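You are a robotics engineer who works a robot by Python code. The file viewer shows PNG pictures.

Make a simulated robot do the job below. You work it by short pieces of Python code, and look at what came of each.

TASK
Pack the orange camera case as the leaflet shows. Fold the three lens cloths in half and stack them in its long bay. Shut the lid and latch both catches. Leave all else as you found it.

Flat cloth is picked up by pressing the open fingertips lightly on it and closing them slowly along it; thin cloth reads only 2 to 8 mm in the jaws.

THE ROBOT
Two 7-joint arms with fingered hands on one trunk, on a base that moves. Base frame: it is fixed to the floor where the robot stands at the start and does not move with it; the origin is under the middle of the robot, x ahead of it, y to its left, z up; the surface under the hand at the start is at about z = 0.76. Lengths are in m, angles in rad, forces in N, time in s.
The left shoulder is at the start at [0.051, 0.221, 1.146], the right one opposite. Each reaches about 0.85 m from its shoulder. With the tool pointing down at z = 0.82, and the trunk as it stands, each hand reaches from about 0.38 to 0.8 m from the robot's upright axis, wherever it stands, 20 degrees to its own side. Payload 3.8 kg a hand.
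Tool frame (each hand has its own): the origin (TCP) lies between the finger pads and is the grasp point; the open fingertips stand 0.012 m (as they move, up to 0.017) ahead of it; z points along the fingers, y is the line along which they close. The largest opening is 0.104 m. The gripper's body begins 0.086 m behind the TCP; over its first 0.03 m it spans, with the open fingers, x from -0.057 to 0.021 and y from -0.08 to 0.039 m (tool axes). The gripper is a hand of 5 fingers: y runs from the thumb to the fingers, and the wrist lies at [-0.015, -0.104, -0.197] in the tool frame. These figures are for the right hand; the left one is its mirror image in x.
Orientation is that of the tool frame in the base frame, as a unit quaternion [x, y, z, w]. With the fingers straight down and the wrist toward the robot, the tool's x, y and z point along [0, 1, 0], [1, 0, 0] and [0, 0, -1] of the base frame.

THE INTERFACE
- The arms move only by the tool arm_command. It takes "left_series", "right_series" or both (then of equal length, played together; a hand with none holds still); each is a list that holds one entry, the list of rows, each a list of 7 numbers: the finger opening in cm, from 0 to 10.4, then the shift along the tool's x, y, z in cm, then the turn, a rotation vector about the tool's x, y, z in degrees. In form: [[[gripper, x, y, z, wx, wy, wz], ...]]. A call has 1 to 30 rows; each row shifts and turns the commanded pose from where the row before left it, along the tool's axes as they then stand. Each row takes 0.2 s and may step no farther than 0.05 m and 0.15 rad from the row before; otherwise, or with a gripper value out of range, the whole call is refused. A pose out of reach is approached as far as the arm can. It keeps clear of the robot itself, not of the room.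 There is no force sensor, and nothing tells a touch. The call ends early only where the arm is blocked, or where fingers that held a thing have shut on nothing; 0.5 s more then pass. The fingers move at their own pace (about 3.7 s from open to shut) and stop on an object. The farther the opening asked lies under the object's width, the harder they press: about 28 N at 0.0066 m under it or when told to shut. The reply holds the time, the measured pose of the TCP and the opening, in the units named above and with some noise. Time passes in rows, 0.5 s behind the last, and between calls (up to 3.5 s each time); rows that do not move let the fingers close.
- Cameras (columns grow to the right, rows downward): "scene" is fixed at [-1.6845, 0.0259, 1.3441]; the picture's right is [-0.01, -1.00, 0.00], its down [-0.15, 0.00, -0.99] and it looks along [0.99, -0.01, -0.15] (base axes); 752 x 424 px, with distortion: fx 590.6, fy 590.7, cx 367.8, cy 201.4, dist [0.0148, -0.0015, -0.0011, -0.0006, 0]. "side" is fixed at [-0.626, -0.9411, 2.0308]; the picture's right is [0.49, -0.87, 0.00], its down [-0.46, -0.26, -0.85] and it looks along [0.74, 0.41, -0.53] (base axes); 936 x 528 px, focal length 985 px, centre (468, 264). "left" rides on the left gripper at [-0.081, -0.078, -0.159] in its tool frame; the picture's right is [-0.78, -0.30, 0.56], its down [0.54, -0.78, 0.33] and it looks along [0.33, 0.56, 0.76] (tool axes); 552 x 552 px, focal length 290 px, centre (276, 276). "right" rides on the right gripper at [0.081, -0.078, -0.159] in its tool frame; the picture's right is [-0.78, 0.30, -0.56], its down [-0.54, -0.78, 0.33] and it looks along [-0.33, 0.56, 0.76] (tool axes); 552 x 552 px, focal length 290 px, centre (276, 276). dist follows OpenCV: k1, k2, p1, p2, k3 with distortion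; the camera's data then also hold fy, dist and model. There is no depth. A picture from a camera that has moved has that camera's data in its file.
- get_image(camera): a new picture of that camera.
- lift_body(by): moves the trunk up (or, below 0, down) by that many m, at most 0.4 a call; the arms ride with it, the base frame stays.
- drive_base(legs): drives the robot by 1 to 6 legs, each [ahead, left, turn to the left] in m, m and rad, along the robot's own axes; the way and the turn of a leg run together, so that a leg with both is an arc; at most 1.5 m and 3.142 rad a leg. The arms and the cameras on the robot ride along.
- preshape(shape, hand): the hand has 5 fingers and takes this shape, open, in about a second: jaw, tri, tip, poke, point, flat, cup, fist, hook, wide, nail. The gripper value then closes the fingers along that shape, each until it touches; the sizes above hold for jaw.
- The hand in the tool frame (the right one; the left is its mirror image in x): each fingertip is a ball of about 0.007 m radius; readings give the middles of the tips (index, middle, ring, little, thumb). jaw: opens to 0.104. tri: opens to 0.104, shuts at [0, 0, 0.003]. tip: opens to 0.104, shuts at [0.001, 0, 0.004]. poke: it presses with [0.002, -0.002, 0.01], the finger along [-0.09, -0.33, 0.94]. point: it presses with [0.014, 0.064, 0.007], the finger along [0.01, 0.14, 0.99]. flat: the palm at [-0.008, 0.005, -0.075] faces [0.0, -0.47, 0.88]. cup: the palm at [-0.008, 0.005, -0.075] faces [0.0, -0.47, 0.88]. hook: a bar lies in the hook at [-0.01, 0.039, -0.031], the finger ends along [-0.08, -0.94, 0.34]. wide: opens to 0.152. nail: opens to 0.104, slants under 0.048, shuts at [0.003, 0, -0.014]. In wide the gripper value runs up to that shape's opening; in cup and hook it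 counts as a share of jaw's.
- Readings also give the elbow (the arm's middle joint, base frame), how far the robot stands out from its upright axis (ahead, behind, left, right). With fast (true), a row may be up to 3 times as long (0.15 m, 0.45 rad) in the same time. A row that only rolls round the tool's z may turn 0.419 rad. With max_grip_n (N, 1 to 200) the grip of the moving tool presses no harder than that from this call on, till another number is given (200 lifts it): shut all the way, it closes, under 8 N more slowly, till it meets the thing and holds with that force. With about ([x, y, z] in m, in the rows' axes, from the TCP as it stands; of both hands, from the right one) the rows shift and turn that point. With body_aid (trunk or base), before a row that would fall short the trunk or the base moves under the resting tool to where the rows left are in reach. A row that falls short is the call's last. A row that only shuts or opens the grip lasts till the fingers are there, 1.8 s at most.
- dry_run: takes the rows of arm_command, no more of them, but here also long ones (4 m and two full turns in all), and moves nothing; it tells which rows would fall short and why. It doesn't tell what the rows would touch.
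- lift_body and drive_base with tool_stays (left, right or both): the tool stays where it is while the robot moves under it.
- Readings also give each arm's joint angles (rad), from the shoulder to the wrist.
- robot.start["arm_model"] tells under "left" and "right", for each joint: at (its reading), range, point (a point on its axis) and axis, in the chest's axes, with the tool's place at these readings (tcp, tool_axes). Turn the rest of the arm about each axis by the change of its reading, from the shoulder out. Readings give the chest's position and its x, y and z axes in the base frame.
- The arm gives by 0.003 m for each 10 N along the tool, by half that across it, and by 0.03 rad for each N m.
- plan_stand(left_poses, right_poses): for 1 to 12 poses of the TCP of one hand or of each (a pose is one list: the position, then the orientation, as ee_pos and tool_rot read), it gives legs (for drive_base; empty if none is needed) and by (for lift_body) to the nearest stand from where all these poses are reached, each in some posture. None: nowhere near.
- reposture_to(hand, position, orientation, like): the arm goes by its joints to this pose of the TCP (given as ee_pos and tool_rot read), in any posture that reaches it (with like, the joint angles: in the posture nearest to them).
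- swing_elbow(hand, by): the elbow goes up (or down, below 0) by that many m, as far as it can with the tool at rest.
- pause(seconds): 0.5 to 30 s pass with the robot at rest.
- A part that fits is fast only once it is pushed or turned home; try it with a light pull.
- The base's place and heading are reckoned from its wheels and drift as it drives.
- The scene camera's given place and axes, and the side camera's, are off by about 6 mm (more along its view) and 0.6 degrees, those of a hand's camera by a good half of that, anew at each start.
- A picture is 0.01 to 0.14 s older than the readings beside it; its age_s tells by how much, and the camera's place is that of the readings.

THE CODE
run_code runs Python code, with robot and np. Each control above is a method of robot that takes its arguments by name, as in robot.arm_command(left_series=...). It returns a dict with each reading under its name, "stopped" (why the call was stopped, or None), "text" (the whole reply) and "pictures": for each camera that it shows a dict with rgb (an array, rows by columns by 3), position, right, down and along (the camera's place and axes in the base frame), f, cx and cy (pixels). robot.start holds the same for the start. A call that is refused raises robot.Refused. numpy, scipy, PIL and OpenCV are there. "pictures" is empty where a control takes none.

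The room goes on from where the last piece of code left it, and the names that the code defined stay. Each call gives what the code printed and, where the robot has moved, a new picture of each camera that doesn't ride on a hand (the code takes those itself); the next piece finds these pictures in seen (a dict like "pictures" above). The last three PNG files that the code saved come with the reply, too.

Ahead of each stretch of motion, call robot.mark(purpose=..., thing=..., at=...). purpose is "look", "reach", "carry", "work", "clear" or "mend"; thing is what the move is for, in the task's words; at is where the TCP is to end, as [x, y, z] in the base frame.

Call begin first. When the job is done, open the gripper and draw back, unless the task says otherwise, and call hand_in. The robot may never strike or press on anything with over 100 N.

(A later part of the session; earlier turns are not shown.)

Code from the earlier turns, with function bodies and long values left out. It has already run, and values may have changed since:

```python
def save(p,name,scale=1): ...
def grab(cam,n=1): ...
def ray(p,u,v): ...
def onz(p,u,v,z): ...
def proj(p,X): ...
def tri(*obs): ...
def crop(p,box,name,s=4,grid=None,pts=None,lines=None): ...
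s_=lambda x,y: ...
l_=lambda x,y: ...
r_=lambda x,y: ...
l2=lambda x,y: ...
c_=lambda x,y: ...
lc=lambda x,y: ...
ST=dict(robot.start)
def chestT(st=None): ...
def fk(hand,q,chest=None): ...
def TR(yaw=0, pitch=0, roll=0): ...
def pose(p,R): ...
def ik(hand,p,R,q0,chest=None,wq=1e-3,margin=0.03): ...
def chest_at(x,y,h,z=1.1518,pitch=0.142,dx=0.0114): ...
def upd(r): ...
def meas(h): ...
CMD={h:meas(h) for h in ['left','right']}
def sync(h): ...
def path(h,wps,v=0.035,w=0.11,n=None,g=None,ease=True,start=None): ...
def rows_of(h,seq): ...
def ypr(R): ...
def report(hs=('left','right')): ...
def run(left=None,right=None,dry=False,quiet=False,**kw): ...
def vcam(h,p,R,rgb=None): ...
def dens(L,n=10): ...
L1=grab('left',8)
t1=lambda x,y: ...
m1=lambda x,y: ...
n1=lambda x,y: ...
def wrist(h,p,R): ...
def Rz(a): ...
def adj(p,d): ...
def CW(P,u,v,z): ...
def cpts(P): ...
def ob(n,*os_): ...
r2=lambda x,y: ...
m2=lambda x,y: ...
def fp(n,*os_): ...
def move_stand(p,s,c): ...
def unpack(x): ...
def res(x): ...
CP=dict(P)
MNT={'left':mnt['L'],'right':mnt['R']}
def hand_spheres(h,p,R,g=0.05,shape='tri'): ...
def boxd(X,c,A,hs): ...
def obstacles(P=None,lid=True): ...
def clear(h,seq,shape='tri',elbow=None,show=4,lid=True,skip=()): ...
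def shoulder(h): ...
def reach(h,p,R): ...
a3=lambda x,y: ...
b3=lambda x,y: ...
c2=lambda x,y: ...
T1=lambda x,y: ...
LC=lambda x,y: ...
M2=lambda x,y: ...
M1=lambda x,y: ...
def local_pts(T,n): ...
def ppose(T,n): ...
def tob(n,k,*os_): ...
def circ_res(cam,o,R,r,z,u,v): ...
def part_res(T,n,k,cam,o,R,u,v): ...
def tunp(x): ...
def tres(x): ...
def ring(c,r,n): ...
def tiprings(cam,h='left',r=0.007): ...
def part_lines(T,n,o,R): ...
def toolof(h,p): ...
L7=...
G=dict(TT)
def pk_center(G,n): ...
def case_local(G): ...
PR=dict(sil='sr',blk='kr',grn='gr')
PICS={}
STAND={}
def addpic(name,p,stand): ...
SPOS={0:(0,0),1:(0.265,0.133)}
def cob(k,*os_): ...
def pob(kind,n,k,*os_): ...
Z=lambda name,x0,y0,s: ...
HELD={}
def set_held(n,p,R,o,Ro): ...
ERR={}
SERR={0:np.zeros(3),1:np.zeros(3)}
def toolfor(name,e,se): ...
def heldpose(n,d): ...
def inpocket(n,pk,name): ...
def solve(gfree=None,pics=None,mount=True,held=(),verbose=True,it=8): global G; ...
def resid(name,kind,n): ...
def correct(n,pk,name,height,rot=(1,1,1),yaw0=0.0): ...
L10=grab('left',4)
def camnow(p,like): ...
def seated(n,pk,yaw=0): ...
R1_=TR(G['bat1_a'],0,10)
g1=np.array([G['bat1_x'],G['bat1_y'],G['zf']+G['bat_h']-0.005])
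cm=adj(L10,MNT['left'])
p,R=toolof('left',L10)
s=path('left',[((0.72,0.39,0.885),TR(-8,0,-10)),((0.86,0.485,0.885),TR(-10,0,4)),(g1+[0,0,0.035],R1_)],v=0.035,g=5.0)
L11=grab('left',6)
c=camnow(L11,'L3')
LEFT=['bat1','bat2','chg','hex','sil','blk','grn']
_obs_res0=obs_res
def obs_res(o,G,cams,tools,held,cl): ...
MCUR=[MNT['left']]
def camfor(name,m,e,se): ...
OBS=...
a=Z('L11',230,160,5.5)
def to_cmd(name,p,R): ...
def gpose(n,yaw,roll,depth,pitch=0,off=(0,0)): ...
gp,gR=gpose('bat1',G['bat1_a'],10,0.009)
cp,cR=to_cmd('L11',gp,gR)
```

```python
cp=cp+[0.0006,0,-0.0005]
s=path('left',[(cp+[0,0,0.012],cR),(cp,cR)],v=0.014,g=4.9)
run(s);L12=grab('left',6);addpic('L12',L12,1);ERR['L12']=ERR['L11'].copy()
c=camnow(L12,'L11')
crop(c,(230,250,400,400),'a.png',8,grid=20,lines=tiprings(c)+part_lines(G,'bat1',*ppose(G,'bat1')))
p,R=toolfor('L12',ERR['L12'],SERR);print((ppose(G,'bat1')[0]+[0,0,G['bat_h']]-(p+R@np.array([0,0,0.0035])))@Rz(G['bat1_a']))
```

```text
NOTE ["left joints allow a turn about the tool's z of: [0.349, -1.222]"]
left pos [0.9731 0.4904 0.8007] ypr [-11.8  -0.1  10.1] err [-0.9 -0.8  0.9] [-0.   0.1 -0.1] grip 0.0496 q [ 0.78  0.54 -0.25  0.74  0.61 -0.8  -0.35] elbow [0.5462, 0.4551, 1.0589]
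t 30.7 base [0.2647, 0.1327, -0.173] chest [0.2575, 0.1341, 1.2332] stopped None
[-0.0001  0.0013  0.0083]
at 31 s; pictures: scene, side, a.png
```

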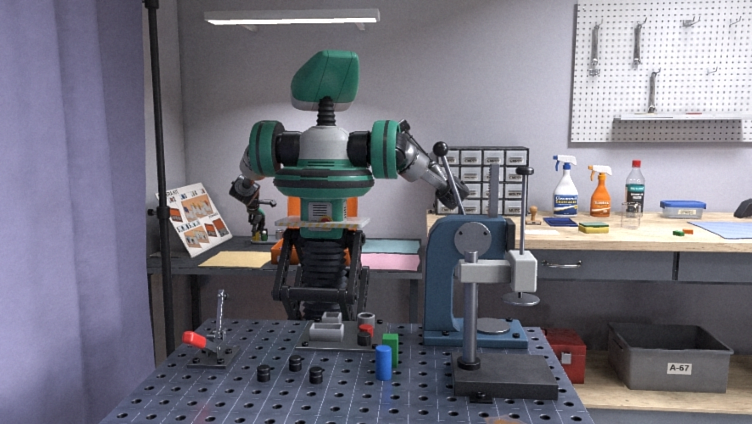

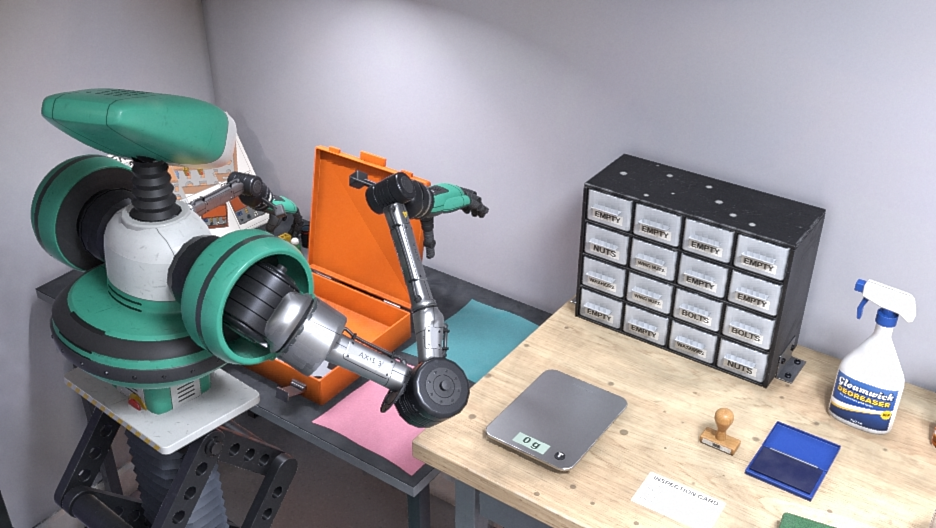

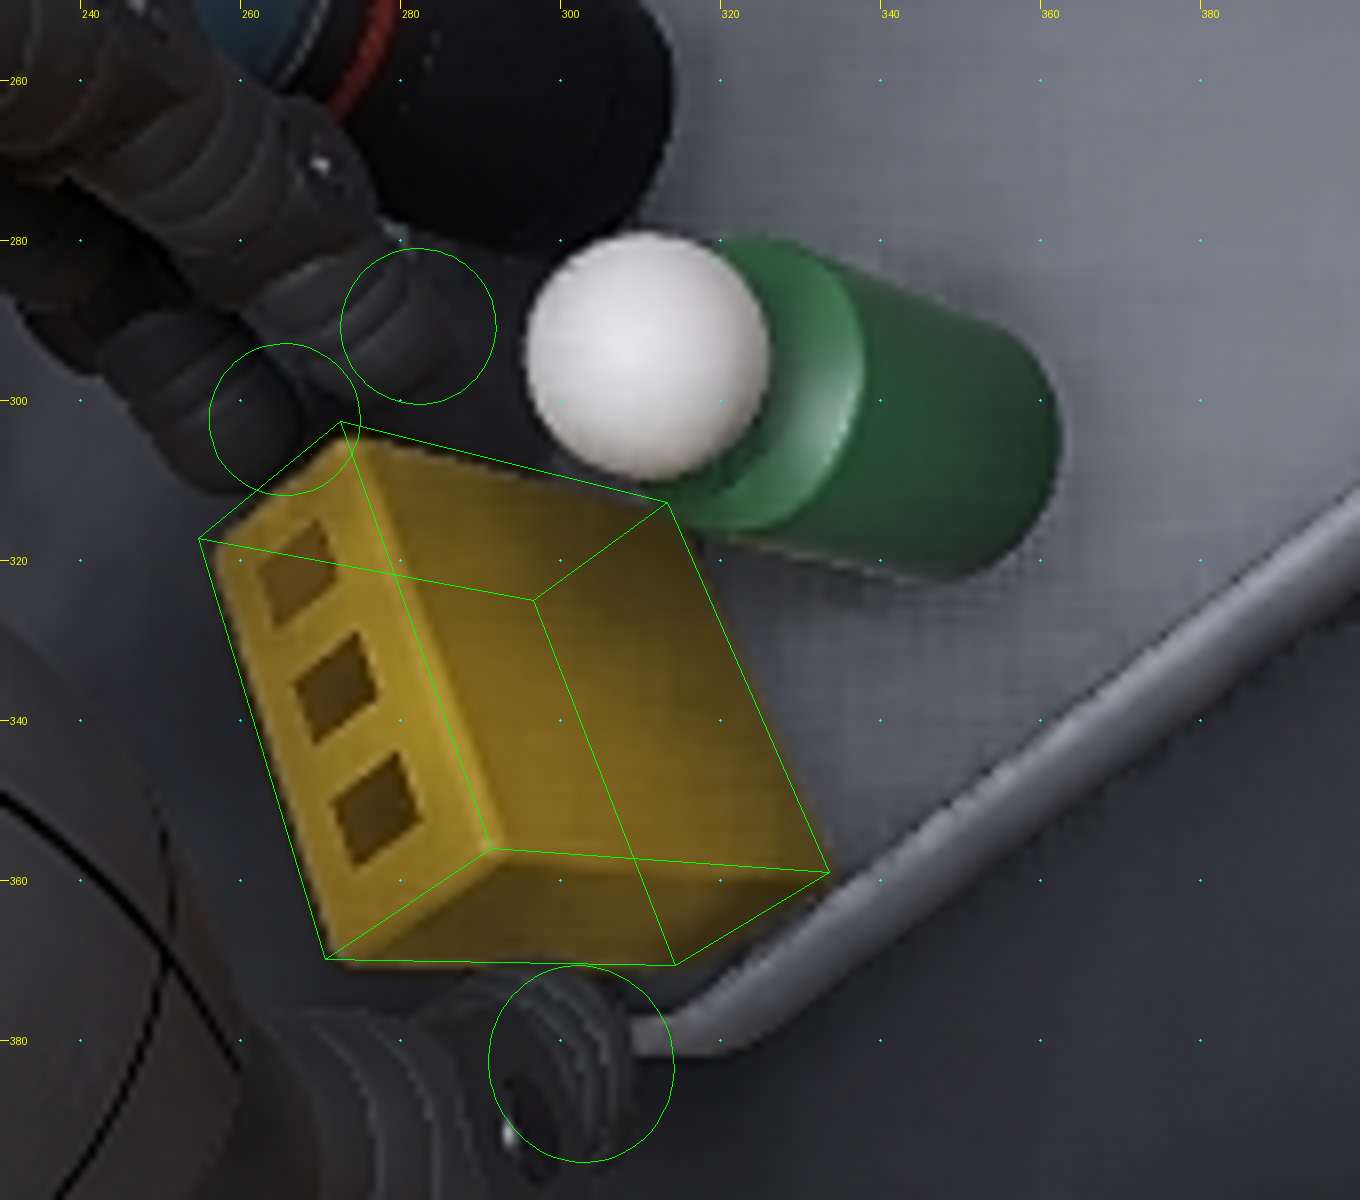

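```python
a=Z('L12',230,250,8)
pob('tray','bat1','BL',a(208,546));pob('tray','bat1','BR',a(351,432));pob('tray','bat1','FR',a(502,858));pob('tray','bat1','FL',a(337,967));pob('tray','bat1','FRb',a(833,876));pob('tray','bat1','c',a(337,688));pob('tray','grn','ball',a(647,356));pob('tray','grn','bot',a(1063,440),a(940,582),a(1015,343));pob('tray','blk','bot',a(675,90),a(590,236))
run([(cp,cR,0),(cp,cR,0)],max_grip_n=10);print(ST['left_fingertips'])
L13=grab('left',6)
if 0.034<ST['left_grip_width']<0.043:
    Rp=TR(G['ca'],0,10);pk_=CW(G,*pk_center(G,'a1'))+[0.002,0.004,0.0375+0.0035+0.028]
    robot.mark(purpose='carry',thing='yellow battery',at=pk_.tolist())
    s=path('left',[(cp+[-0.001,0.001,0.03],cR),(cp+[-0.04,0.004,0.07],cR),((0.84,0.46,0.885),TR(-10,0,10)),((0.70,0.29,0.885),Rp),(pk_,Rp)],v=0.035,g=0)
    clear('left',[(a_,b_,4) for a_,b_,_ in s])
    if run(s,dry=True):
        run(s);L14=grab('left',6);addpic('L14',L14,1)
        crop(L13,(230,250,400,400),'a.png',8,grid=20)
        crop(L14,(230,170,500,470),'b.png',5,grid=20)
```

```text
NOTE ["left joints allow a turn about the tool's z of: [0.349, -1.222]"]
left pos [0.9729 0.4908 0.8007] ypr [-11.8  -0.2  10.1] err [-1.1 -0.4  0.9] [ 0.2  0.1 -0.1] grip 0.035 q [ 0.78  0.55 -0.25  0.74  0.61 -0.8  -0.35] elbow [0.5451, 0.4549, 1.059]
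t 32.4 base [0.2647, 0.1327, -0.173] chest [0.2574, 0.1341, 1.2332] stopped None
[[-0.0093, 0.0243, 0.0046], [0.0089, 0.0241, 0.0038], [0.0238, -0.0073, -0.0632], [0.0356, -0.0078, -0.0682], [-0.0002, -0.0263, 0.0029]]
clear: [('div', np.float64(0.044), 'finger', 14), ('lid', np.float64(0.044), 'cam', 0), ('wL', np.float64(0.053), 'finger', 9), ('wF', np.float64(0.059), 'thumb', 14)]
DRY 15 rows: every row is in reach
NOTE ["left joints allow a turn about the tool's z of: [4.363, -1.222]"]
left pos [0.6609 0.2488 0.8537] ypr [-5.9  0.2 10.2] err [-0.8 -0.1  0.3] [-0.2  0.2 -0.1] grip 0.0347 q [-0.09  0.53 -0.46  2.32 -0.15 -1.51  0.66] elbow [0.3451, 0.4821, 0.9721]
t 35.9 base [0.2647, 0.1327, -0.173] chest [0.2573, 0.1342, 1.2332] stopped None
at 36 s; pictures: scene, side, a.png, b.png
```

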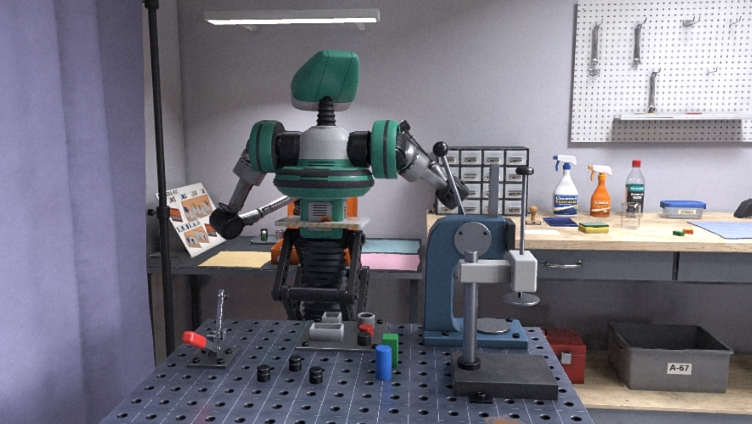

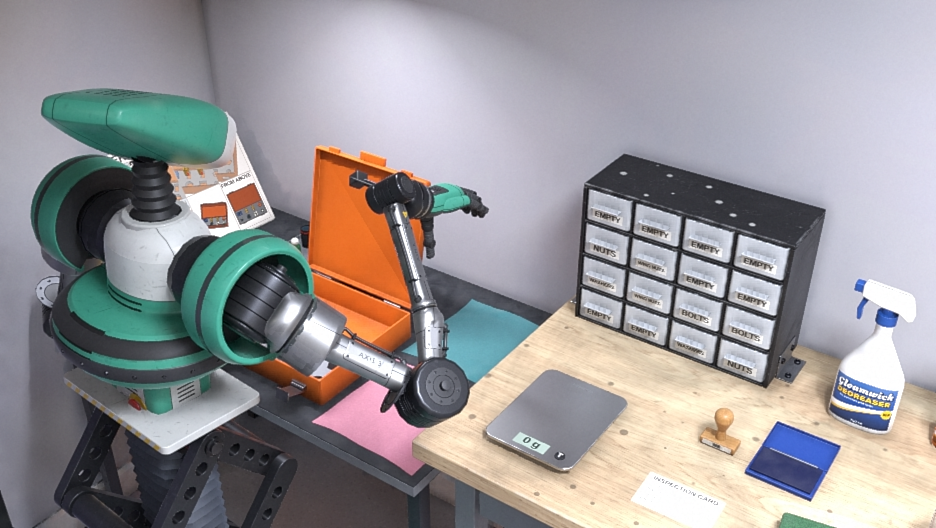

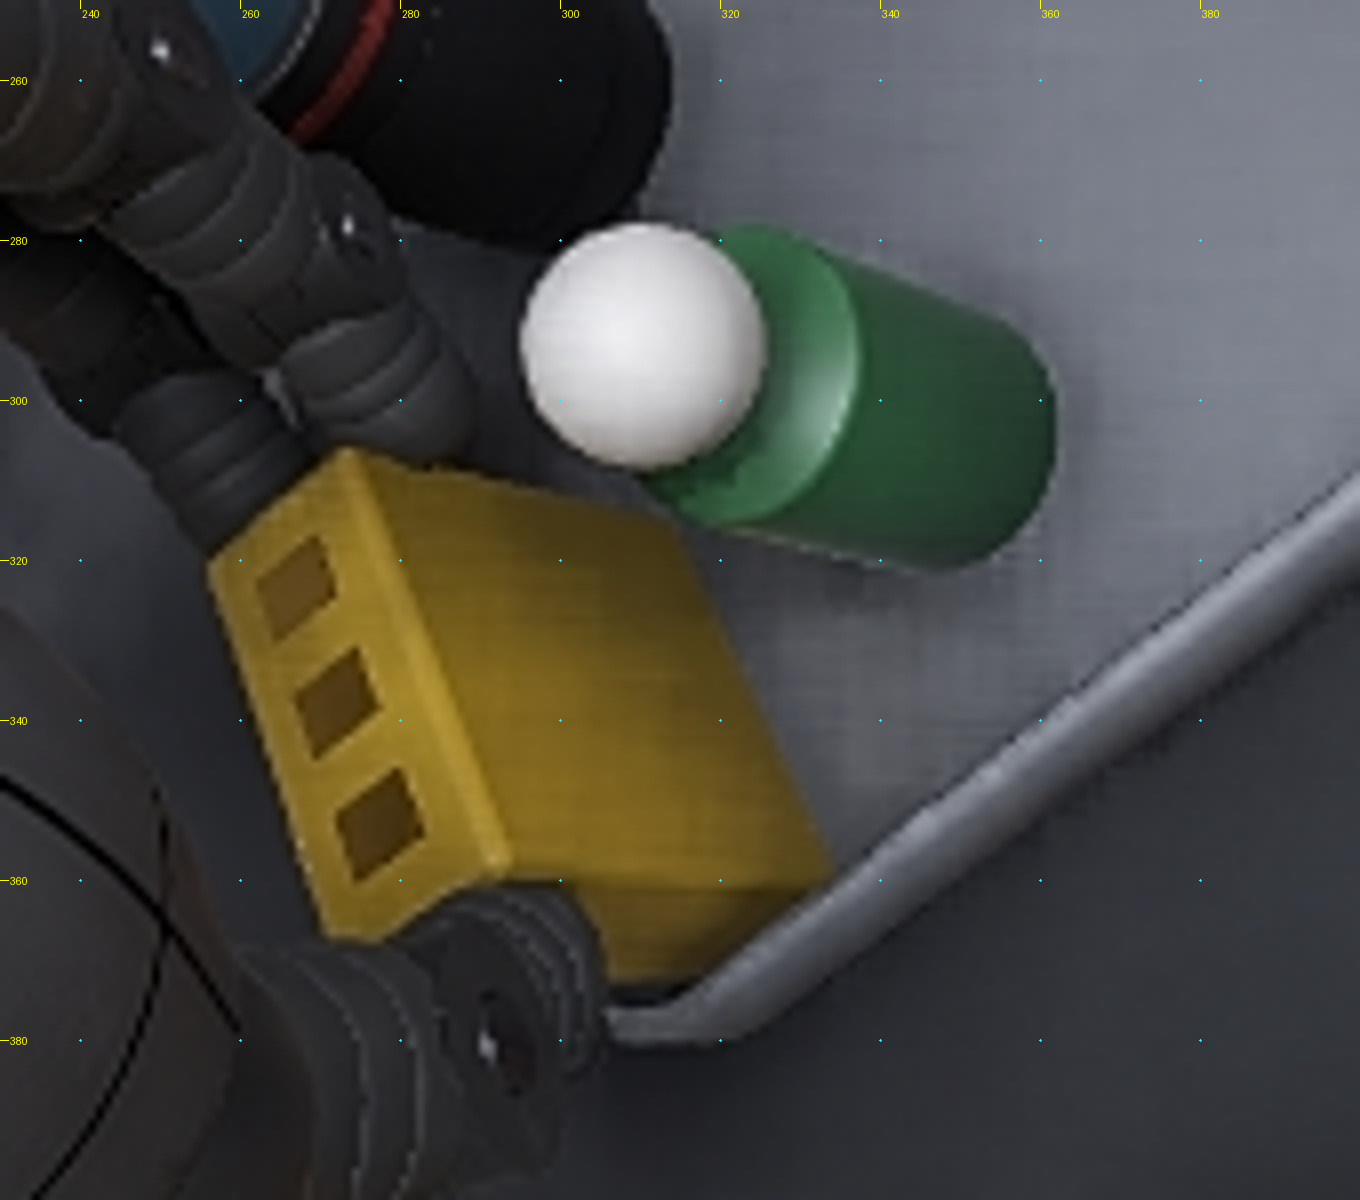

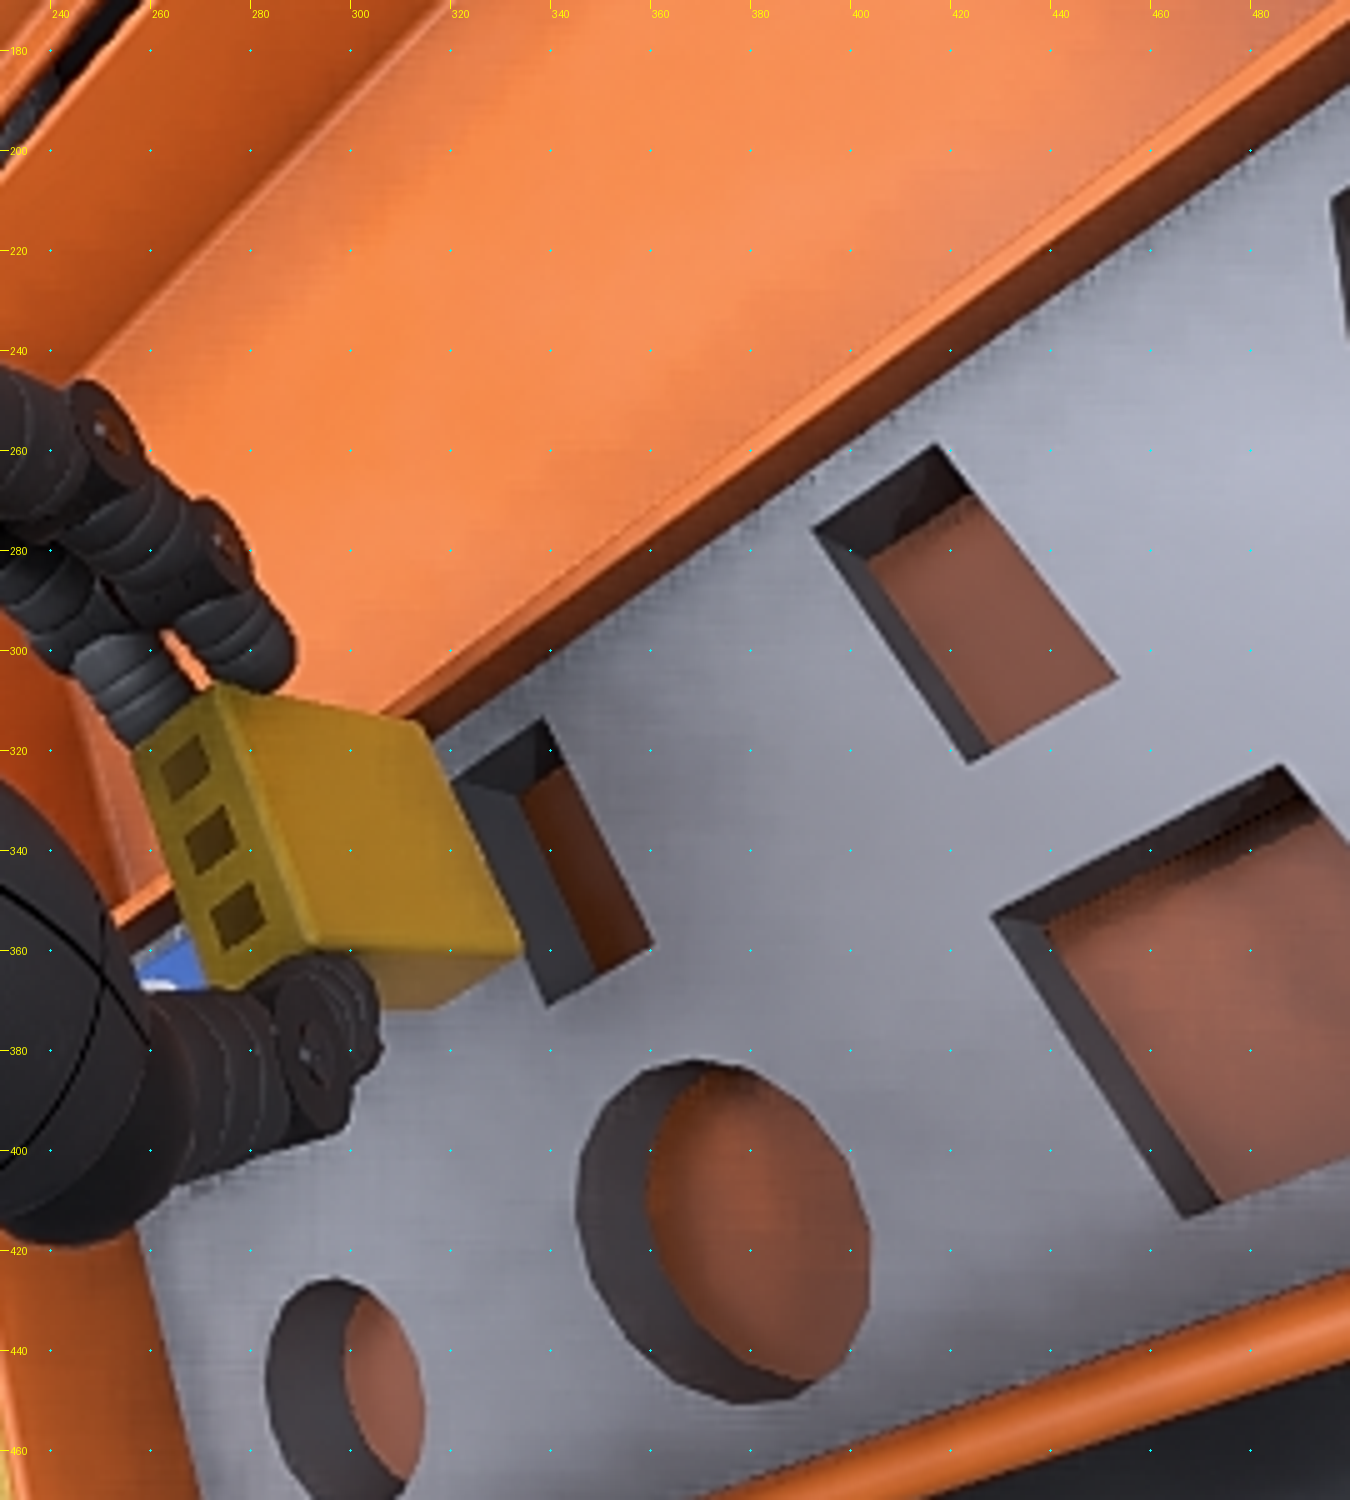

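```python
a=Z('L14',230,170,5)
cob('a1BL',a(449,781));cob('a1BR',a(543,716));cob('a1FR',a(656,943));cob('a1FL',a(548,1007));cob('a2BL',a(811,527));cob('a2BR',a(937,442));cob('a2FR',a(1121,678));cob('a2FL',a(968,765));cob('a2BLb',a(868,560));cob('chgBL',a(989,914));cob('chgBR',a(1282,763));cob('chgFL',a(1185,1221));cob('chgBLb',a(1043,931));cob('hex0',a(1330,199))
pob('pocket','sil','top',a(575,1190),a(700,1058),a(872,1260),a(750,1404));pob('pocket','blk','top',a(265,1380),a(333,1278),a(426,1410))
solve(held=['blue'],it=5,verbose=False)
def add_held(n,ref,name,pts):
    b=resid(ref,'tray',n)
    for k,(u,v) in pts.items():
        d=b.get(k,np.zeros(2)) if k not in('top','bot') else np.zeros(2); OBS.append(('held',n,k,name,u+d[0],v+d[1]))
set_held('bat1',*toolfor('L12',ERR['L12'],SERR),*ppose(G,'bat1'))
add_held('bat1','L12','L14',{k:a(*v)[1:] for k,v in dict(BL=(131,750),BR=(219,678),FR=(319,949),FRb=(525,950),BRb=(418,720),FLb=(436,1011),c=(211,840)).items()})
solve(gfree=[],held=['bat1'],mount=False,it=5);print(HELD['bat1']['d'],inpocket('bat1','a1','L14'),{k:round(G[k],4) for k in ['fo','zt','zf','al','aw','bat_l','bat_w','fl']})
pn,Rn=correct('bat1','a1','L14',0.004);print(pn-CMD['left'][0],ypr(Rn))
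```

```text
rms 0.98 bad [(('', 'blueFR', 'L0'), [0.9, 0.6]), (('', 'hex3', 'L0'), [-0.3, 1.1]), (('', 'flBL', 'L6'), [-2.8, 0.6]), (('', 'flBR', 'L6'), [-1.4, 0.1]), (('blk', 'top', 'L7'), [-1.4]), (('blue', 'FR', 'L4'), [-0.5, -1.6]), (('bat2', 'BLb', 'L11'), [-2.0, -1.9]), (('', 'chgBLb', 'L14'), [-0.3, -1.3]), (('bat1', 'FLb', 'L14'), [-1.0, -0.1])]
[-0.018  -0.0074 -0.0085 -0.0004 -0.0007 -0.0004] (array([-0.0002,  0.0057,  0.0256]), array([-0.5728, -1.7328,  0.1769])) {'fo': np.float64(0.0268), 'zt': np.float64(0.7576), 'zf': np.float64(0.7607), 'al': np.float64(0.0412), 'aw': np.float64(0.0214), 'bat_l': np.float64(0.039), 'bat_w': np.float64(0.019), 'fl': np.float64(0.0045)}
[ 0.0006 -0.0063 -0.0217] [-6.1267 -1.7345 10.5653]
at 36 s; pictures: none, as the robot has not moved
```

```python
pn,Rn=correct('bat1','a1','L14',0.004,rot=(0.8,0.8,1))
s=path('left',[(pn+[0,0,0.01],Rn),(pn,Rn)],v=0.011,g=0)
run(s);L15=grab('left',6);addpic('L15',L15,1);ERR['L15']=ERR['L14'].copy()
# automatic corner tracking: refine predicted case corners by their two edges
from scipy.ndimage import map_coordinates,gaussian_filter
def edge_pts(p,cam,A,B,n=9,rad=3.0,inside=None,lo=0.15,hi=0.85):
    """sub-pixel points on the image edge near the projected segment A-B (foam side is the bright, grey one)"""
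    img=p['rgb'].astype(float);ch=img[...,2]
    a,b=proj(cam,A),proj(cam,B);t=(b-a)/np.linalg.norm(b-a);nn=np.array([-t[1],t[0]])
    if (proj(cam,inside)-a)@nn>0: nn=-nn
    out=[];ss=np.arange(-rad-2,rad+2.01,0.25)
    for f in np.linspace(lo,hi,n):
        c=proj(cam,A+(B-A)*f)
        if c.min()<7 or c.max()>545: continue
        pr=np.mean([map_coordinates(ch,[c[1]+ss*nn[1]+k*t[1]-0.5,c[0]+ss*nn[0]+k*t[0]-0.5],order=1) for k in(-1,0,1)],0)
        col=img[int(c[1]+(rad+2)*nn[1]),int(c[0]+(rad+2)*nn[0])]
        gr=np.gradient(gaussian_filter(pr,2));i=8+np.argmax(gr[8:-8])
        if pr[-4:].mean()-pr[:4].mean()<25 or not(col[2]>95 and 0<=col[2]-col[0]<35): continue
        w=np.maximum(gr[i-4:i+5],0)**2;out.append((f,c+nn*(w@ss[i-4:i+5])/w.sum()))
    return out
def auto_case(name,pockets,rad=3.0,occl=None):
    cam=camfor(name,MNT['left'],ERR[name],SERR);cl=case_local(G);W=lambda X:CW(G,*X);added=[]
    global OBS
    OBS=[o for o in OBS if not(o[3]==name and o[0] in('edge','apocket'))]
    for n in pockets:
        c=pk_center(G,n)
        if n in PR:
            r=G[PR[n]]
            for t in np.arange(0,360,22.5):
                A,B=[c+r*np.array([np.cos(np.radians(t+d)),np.sin(np.radians(t+d)),0]) for d in(-5,5)]
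                for f,uv in edge_pts(PICS[name],cam,W(A),W(B),1,rad,W(c),0.5,0.5): added.append(('apocket',n,'top',name,uv[0],uv[1]))
        else:
            ks=[n+k for k in['BL','BR','FR','FL']] if n!='hex' else ['hex%d'%i for i in range(6)]
            for k1,k2 in zip(ks,ks[1:]+ks[:1]):
                for f,uv in edge_pts(PICS[name],cam,W(cl[k1]),W(cl[k2]),3,rad,W(c),0.22,0.78): added.append(('edge',(k1,k2),'e',name,uv[0],uv[1]))
    if occl: added=[o for o in added if not occl(o[4],o[5])]
    OBS+=added;return added
_obs_res1=obs_res
def obs_res(o,G,cams,tools,held,cl):
    if o[0]=='edge':
        co=np.array([G['cx'],G['cy'],G['zt']]);a,b=proj(cams[o[3]],co+np.array([cl[o[1][0]],cl[o[1][1]]])@cl['R'].T);t=(b-a)/np.linalg.norm(b-a)
        return [(o[4]-a[0])*t[1]-(o[5]-a[1])*t[0]]
    if o[0]=='apocket': o=('pocket',)+o[1:]
    return _obs_res1(o,G,cams,tools,held,cl)
def show_obs(name,box,s,fn,lines=None):
    from PIL import ImageDraw
    cam=camfor(name,MNT['left'],ERR[name],SERR);im=crop(cam,box,fn,s,grid=20,lines=lines);dr=ImageDraw.Draw(im)
    for o in OBS:
        if o[3]==name: x,y=(o[4]-box[0])*s,(o[5]-box[1])*s;dr.ellipse([x-2,y-2,x+2,y+2],fill=(255,0,0))
    im.save(fn)
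def held_lines(n,name):
    p,R=toolfor(name,ERR[name],SERR);ho,hR=heldpose(n,HELD[n]['d']);return part_lines(G,n,p+R@ho,R@hR)
ad=auto_case('L15',['a1','a2','chg','sil','blk','hex'],occl=lambda u,v:u<336 and v<420);print(len(ad))
solve(gfree=[],pics=['L12','L14','L15'],held=['bat1'],mount=False,it=4)
print(inpocket('bat1','a1','L15'))
show_obs('L15',(230,220,500,470),5,'b.png',held_lines('bat1','L15'))
```

```text
NOTE ["left joints allow a turn about the tool's z of: [4.363, -1.222]"]
left pos [0.6612 0.2426 0.8319] ypr [-5.9 -1.2 10.5] err [-0.8 -0.1  0.2] [-0.1  0.  -0.2] grip 0.0343 q [-0.08  0.51 -0.49  2.26 -0.16 -1.48  0.66] elbow [0.3461, 0.4751, 0.9681]
t 37.0 base [0.2647, 0.1327, -0.173] chest [0.2574, 0.134, 1.2332] stopped None
65
rms 0.78 bad [(('', 'chgBLb', 'L14'), [-0.3, -1.3]), (('bat1', 'FLb', 'L14'), [-1.0, -0.1])]
(array([ 0.0003, -0.0005,  0.0045]), array([-0.3578, -0.4456,  0.0814]))
at 37 s; pictures: scene, side, b.png
```

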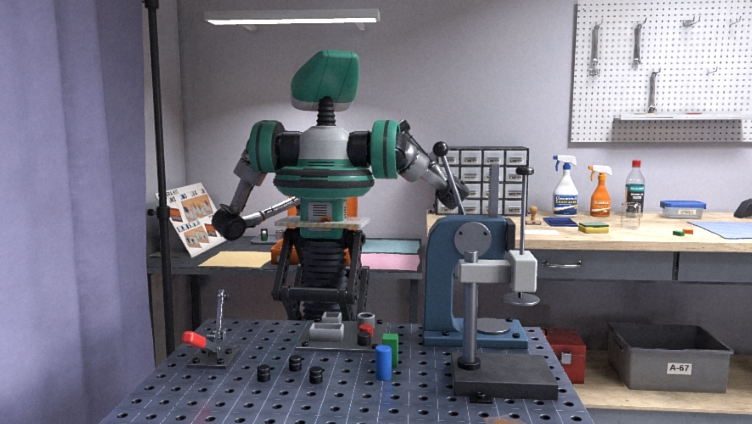

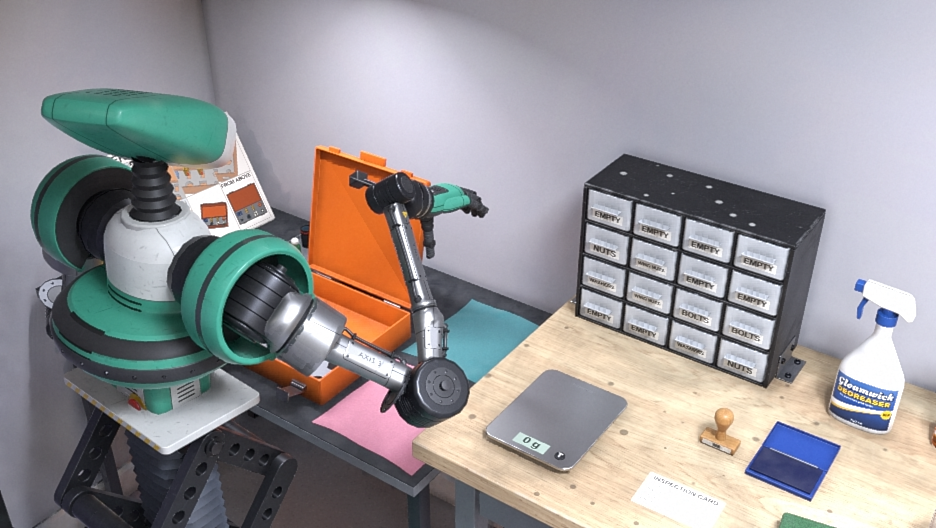

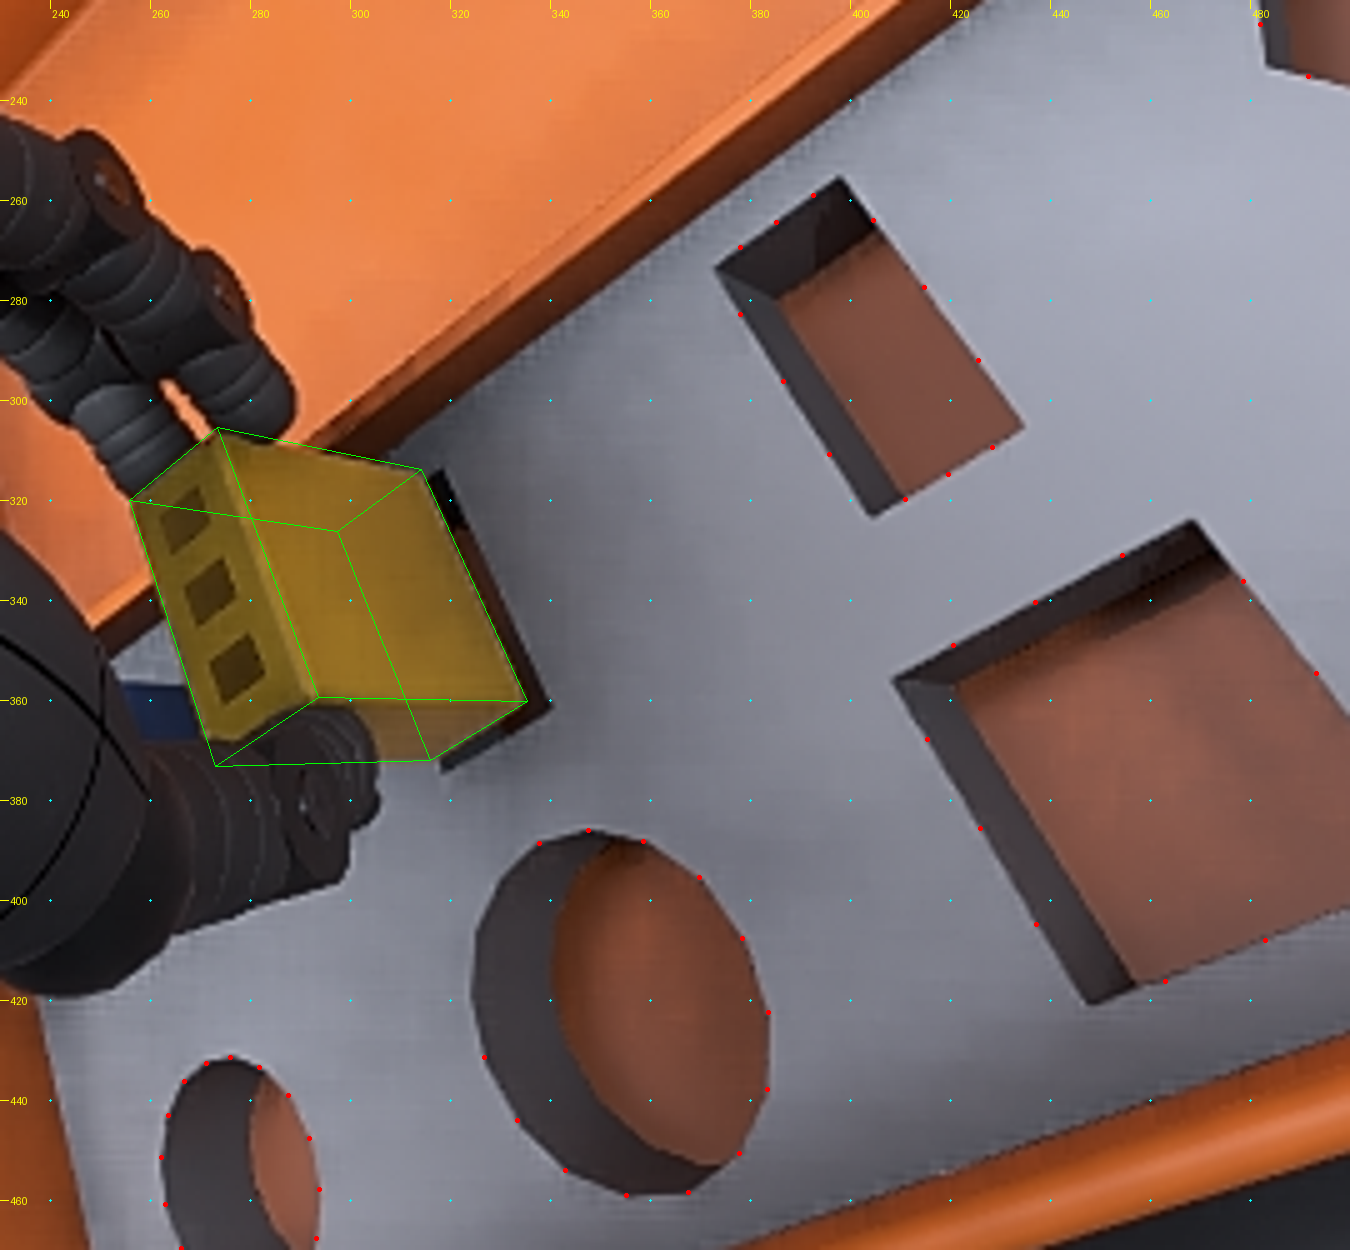

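```python
def insert(n,pk,name,depth,yaw0=0.0,step=0.004):
    h0=inpocket(n,pk,name)[0][2]
    pn,Rn=correct(n,pk,name,h0,rot=(0,0,0),yaw0=yaw0)
    zs=np.r_[0,np.linspace(0,-(h0+depth),int(np.ceil((h0+depth)/step))+1)[1:]]
    run([(pn+[0,0,z],Rn,0) for z in zs])
    return meas('left')[0][2]-CMD['left'][0][2]
e=insert('bat1','a1','L15',0.016);L16=grab('left',3)
crop(L16,(230,260,400,420),'a.png',6,grid=20,lines=None)
d=np.abs(L16['rgb'][315:350,258:290].astype(float)-L15['rgb'][315:350,258:290]).mean();print(e,d)
if e<0.0018 and d<14:
    p,R=CMD['left'];robot.mark(purpose='clear',thing='yellow battery',at=(p+[0,0,0.05]).tolist())
    run([(p,R,4.6),(p+[0,0,0.003],R,4.6),(p+[0,0,0.02],R,4.6),(p+[0.002,0.003,0.05],R,4.0)]);L17=grab('left',4)
    crop(camnow(L17,'L15'),(230,260,430,440),'b.png',6,grid=20,lines=seated('bat1','a1')[:1])
```

```text
NOTE ["left joints allow a turn about the tool's z of: [4.363, -1.396]"]
left pos [0.6608 0.243  0.8114] ypr [-5.9 -1.  10.5] err [-0.9 -0.2  0.2] [-0.3  0.1 -0.3] grip 0.0343 q [-0.1   0.51 -0.5   2.21 -0.19 -1.43  0.69] elbow [0.34, 0.4749, 0.9681]
t 38.7 base [0.2647, 0.1327, -0.173] chest [0.2573, 0.1341, 1.2332] stopped None
0.00016193748161830168 9.107738095238096
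NOTE ["left joints allow a turn about the tool's z of: [4.363, -1.222]"]
left pos [0.6632 0.2466 0.8619] ypr [-5.9 -1.  10.5] err [-0.5  0.4  0.7] [-0.3  0.1 -0.3] grip 0.0401 q [-0.05  0.52 -0.47  2.32 -0.12 -1.57  0.64] elbow [0.355, 0.4768, 0.97]
t 40.8 base [0.2647, 0.1327, -0.173] chest [0.2574, 0.1342, 1.2331] stopped None
at 41 s; pictures: scene, side, a.png, b.png
```

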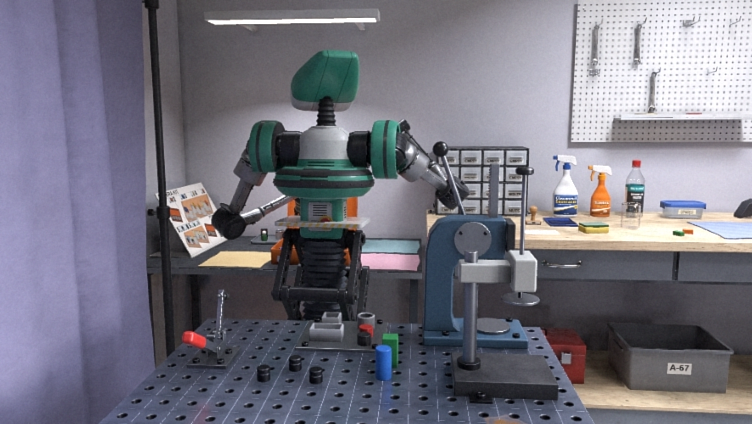

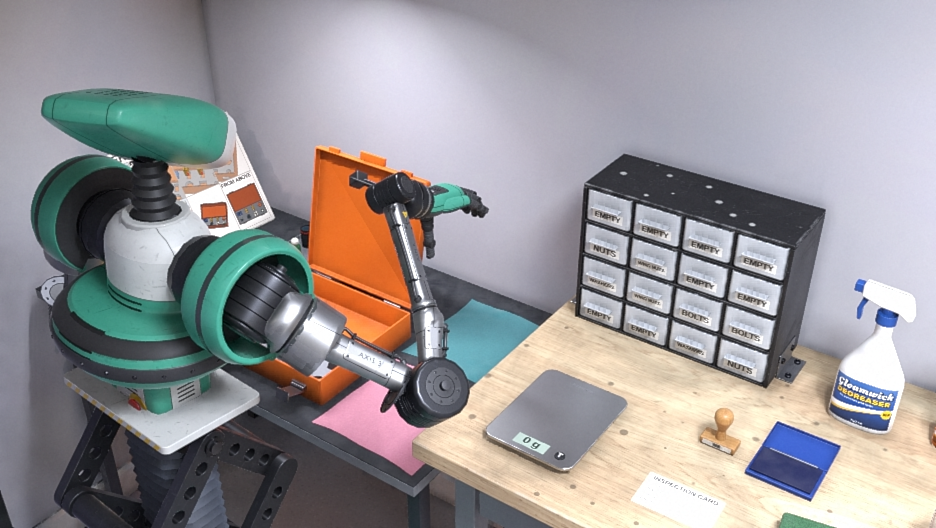

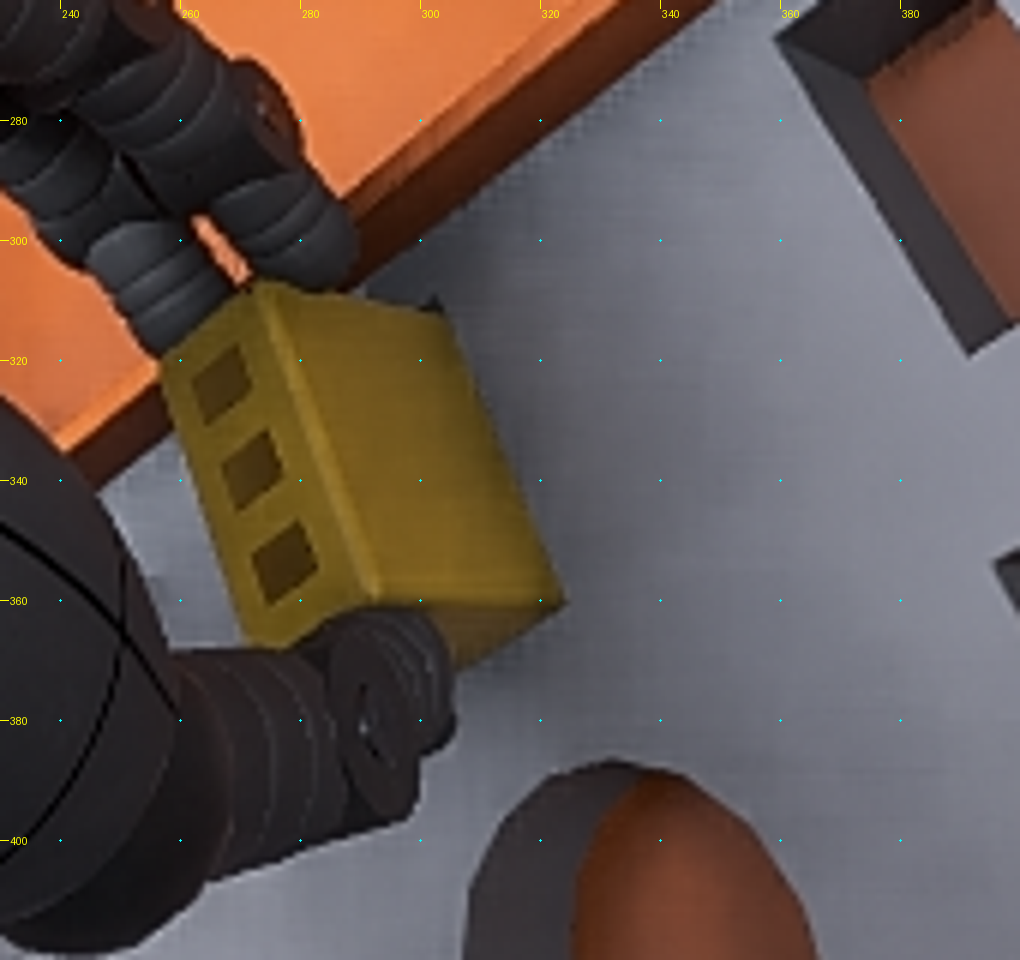

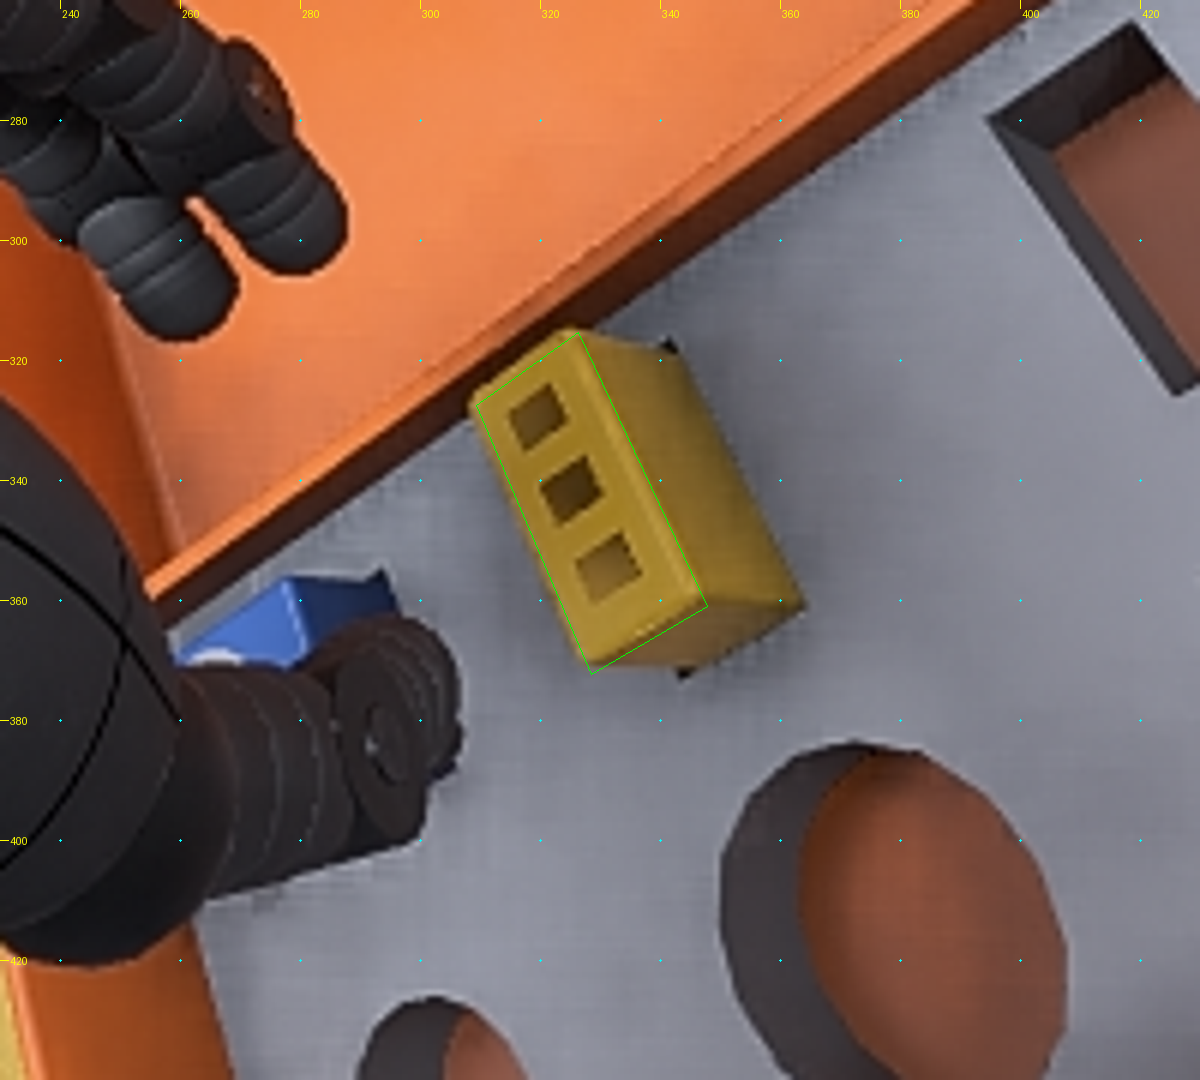

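```python
def in_tool(p,u,v,x):
    c=adj(p,MNT['left']);tp,tR=toolof('left',p);o,d=ray(c,u,v);o=(o-tp)@tR;d=d@tR;return o+d*(x-o[0])/d[0]
print('g=.040 DIP',in_tool(L17,230+265/6,260+100/6,-0.0165),'thumb IP',in_tool(L17,230+381/6,260+735/6,-0.0095))
print('g=.028 DIP',in_tool(L7,230+226/5,200+408/5,-0.0165),'PIP',in_tool(L7,230+112/5,200+295/5,-0.017),'thumb IP',in_tool(L7,230+298/5,200+862/5,-0.0095))
print('g=.050 DIP',in_tool(L11,230+226/5.5,160+612/5.5,-0.0165),'PIP',in_tool(L11,230+104/5.5,160+502/5.5,-0.017),'thumb IP',in_tool(L11,230+356/5.5,160+1285/5.5,-0.0095))
print('g=.102 DIP',in_tool(L1,656/2.5,634/2.5,-0.0165),'PIP',in_tool(L1,613/2.5,618/2.5,-0.017),'thumb IP',in_tool(L1,761/2.5,1040/2.5,-0.0095))
cm=adj(L17,MNT['left']);p,R=toolof('left',L17)
S=hand_spheres('left',p,R,0.04)
crop(cm,(0,150,400,552),'a.png',3,lines=[ring(X,r,X-cm['position']) for tag,X,r in S if tag in('finger','thumb','knuckle','back','ring')])
```

```text
g=.040 DIP [-0.0165  0.0333 -0.0105] thumb IP [-0.0095 -0.0379 -0.02  ]
g=.028 DIP [-0.0165  0.0285 -0.0118] PIP [-0.017   0.0375 -0.0333] thumb IP [-0.0095 -0.0324 -0.0205]
g=.050 DIP [-0.0165  0.0374 -0.0121] PIP [-0.017   0.0435 -0.0345] thumb IP [-0.0095 -0.0438 -0.0226]
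g=.102 DIP [-0.0165  0.0522 -0.0153] PIP [-0.017   0.0454 -0.0374] thumb IP [-0.0095 -0.0547 -0.0204]
at 41 s; pictures: a.png
```

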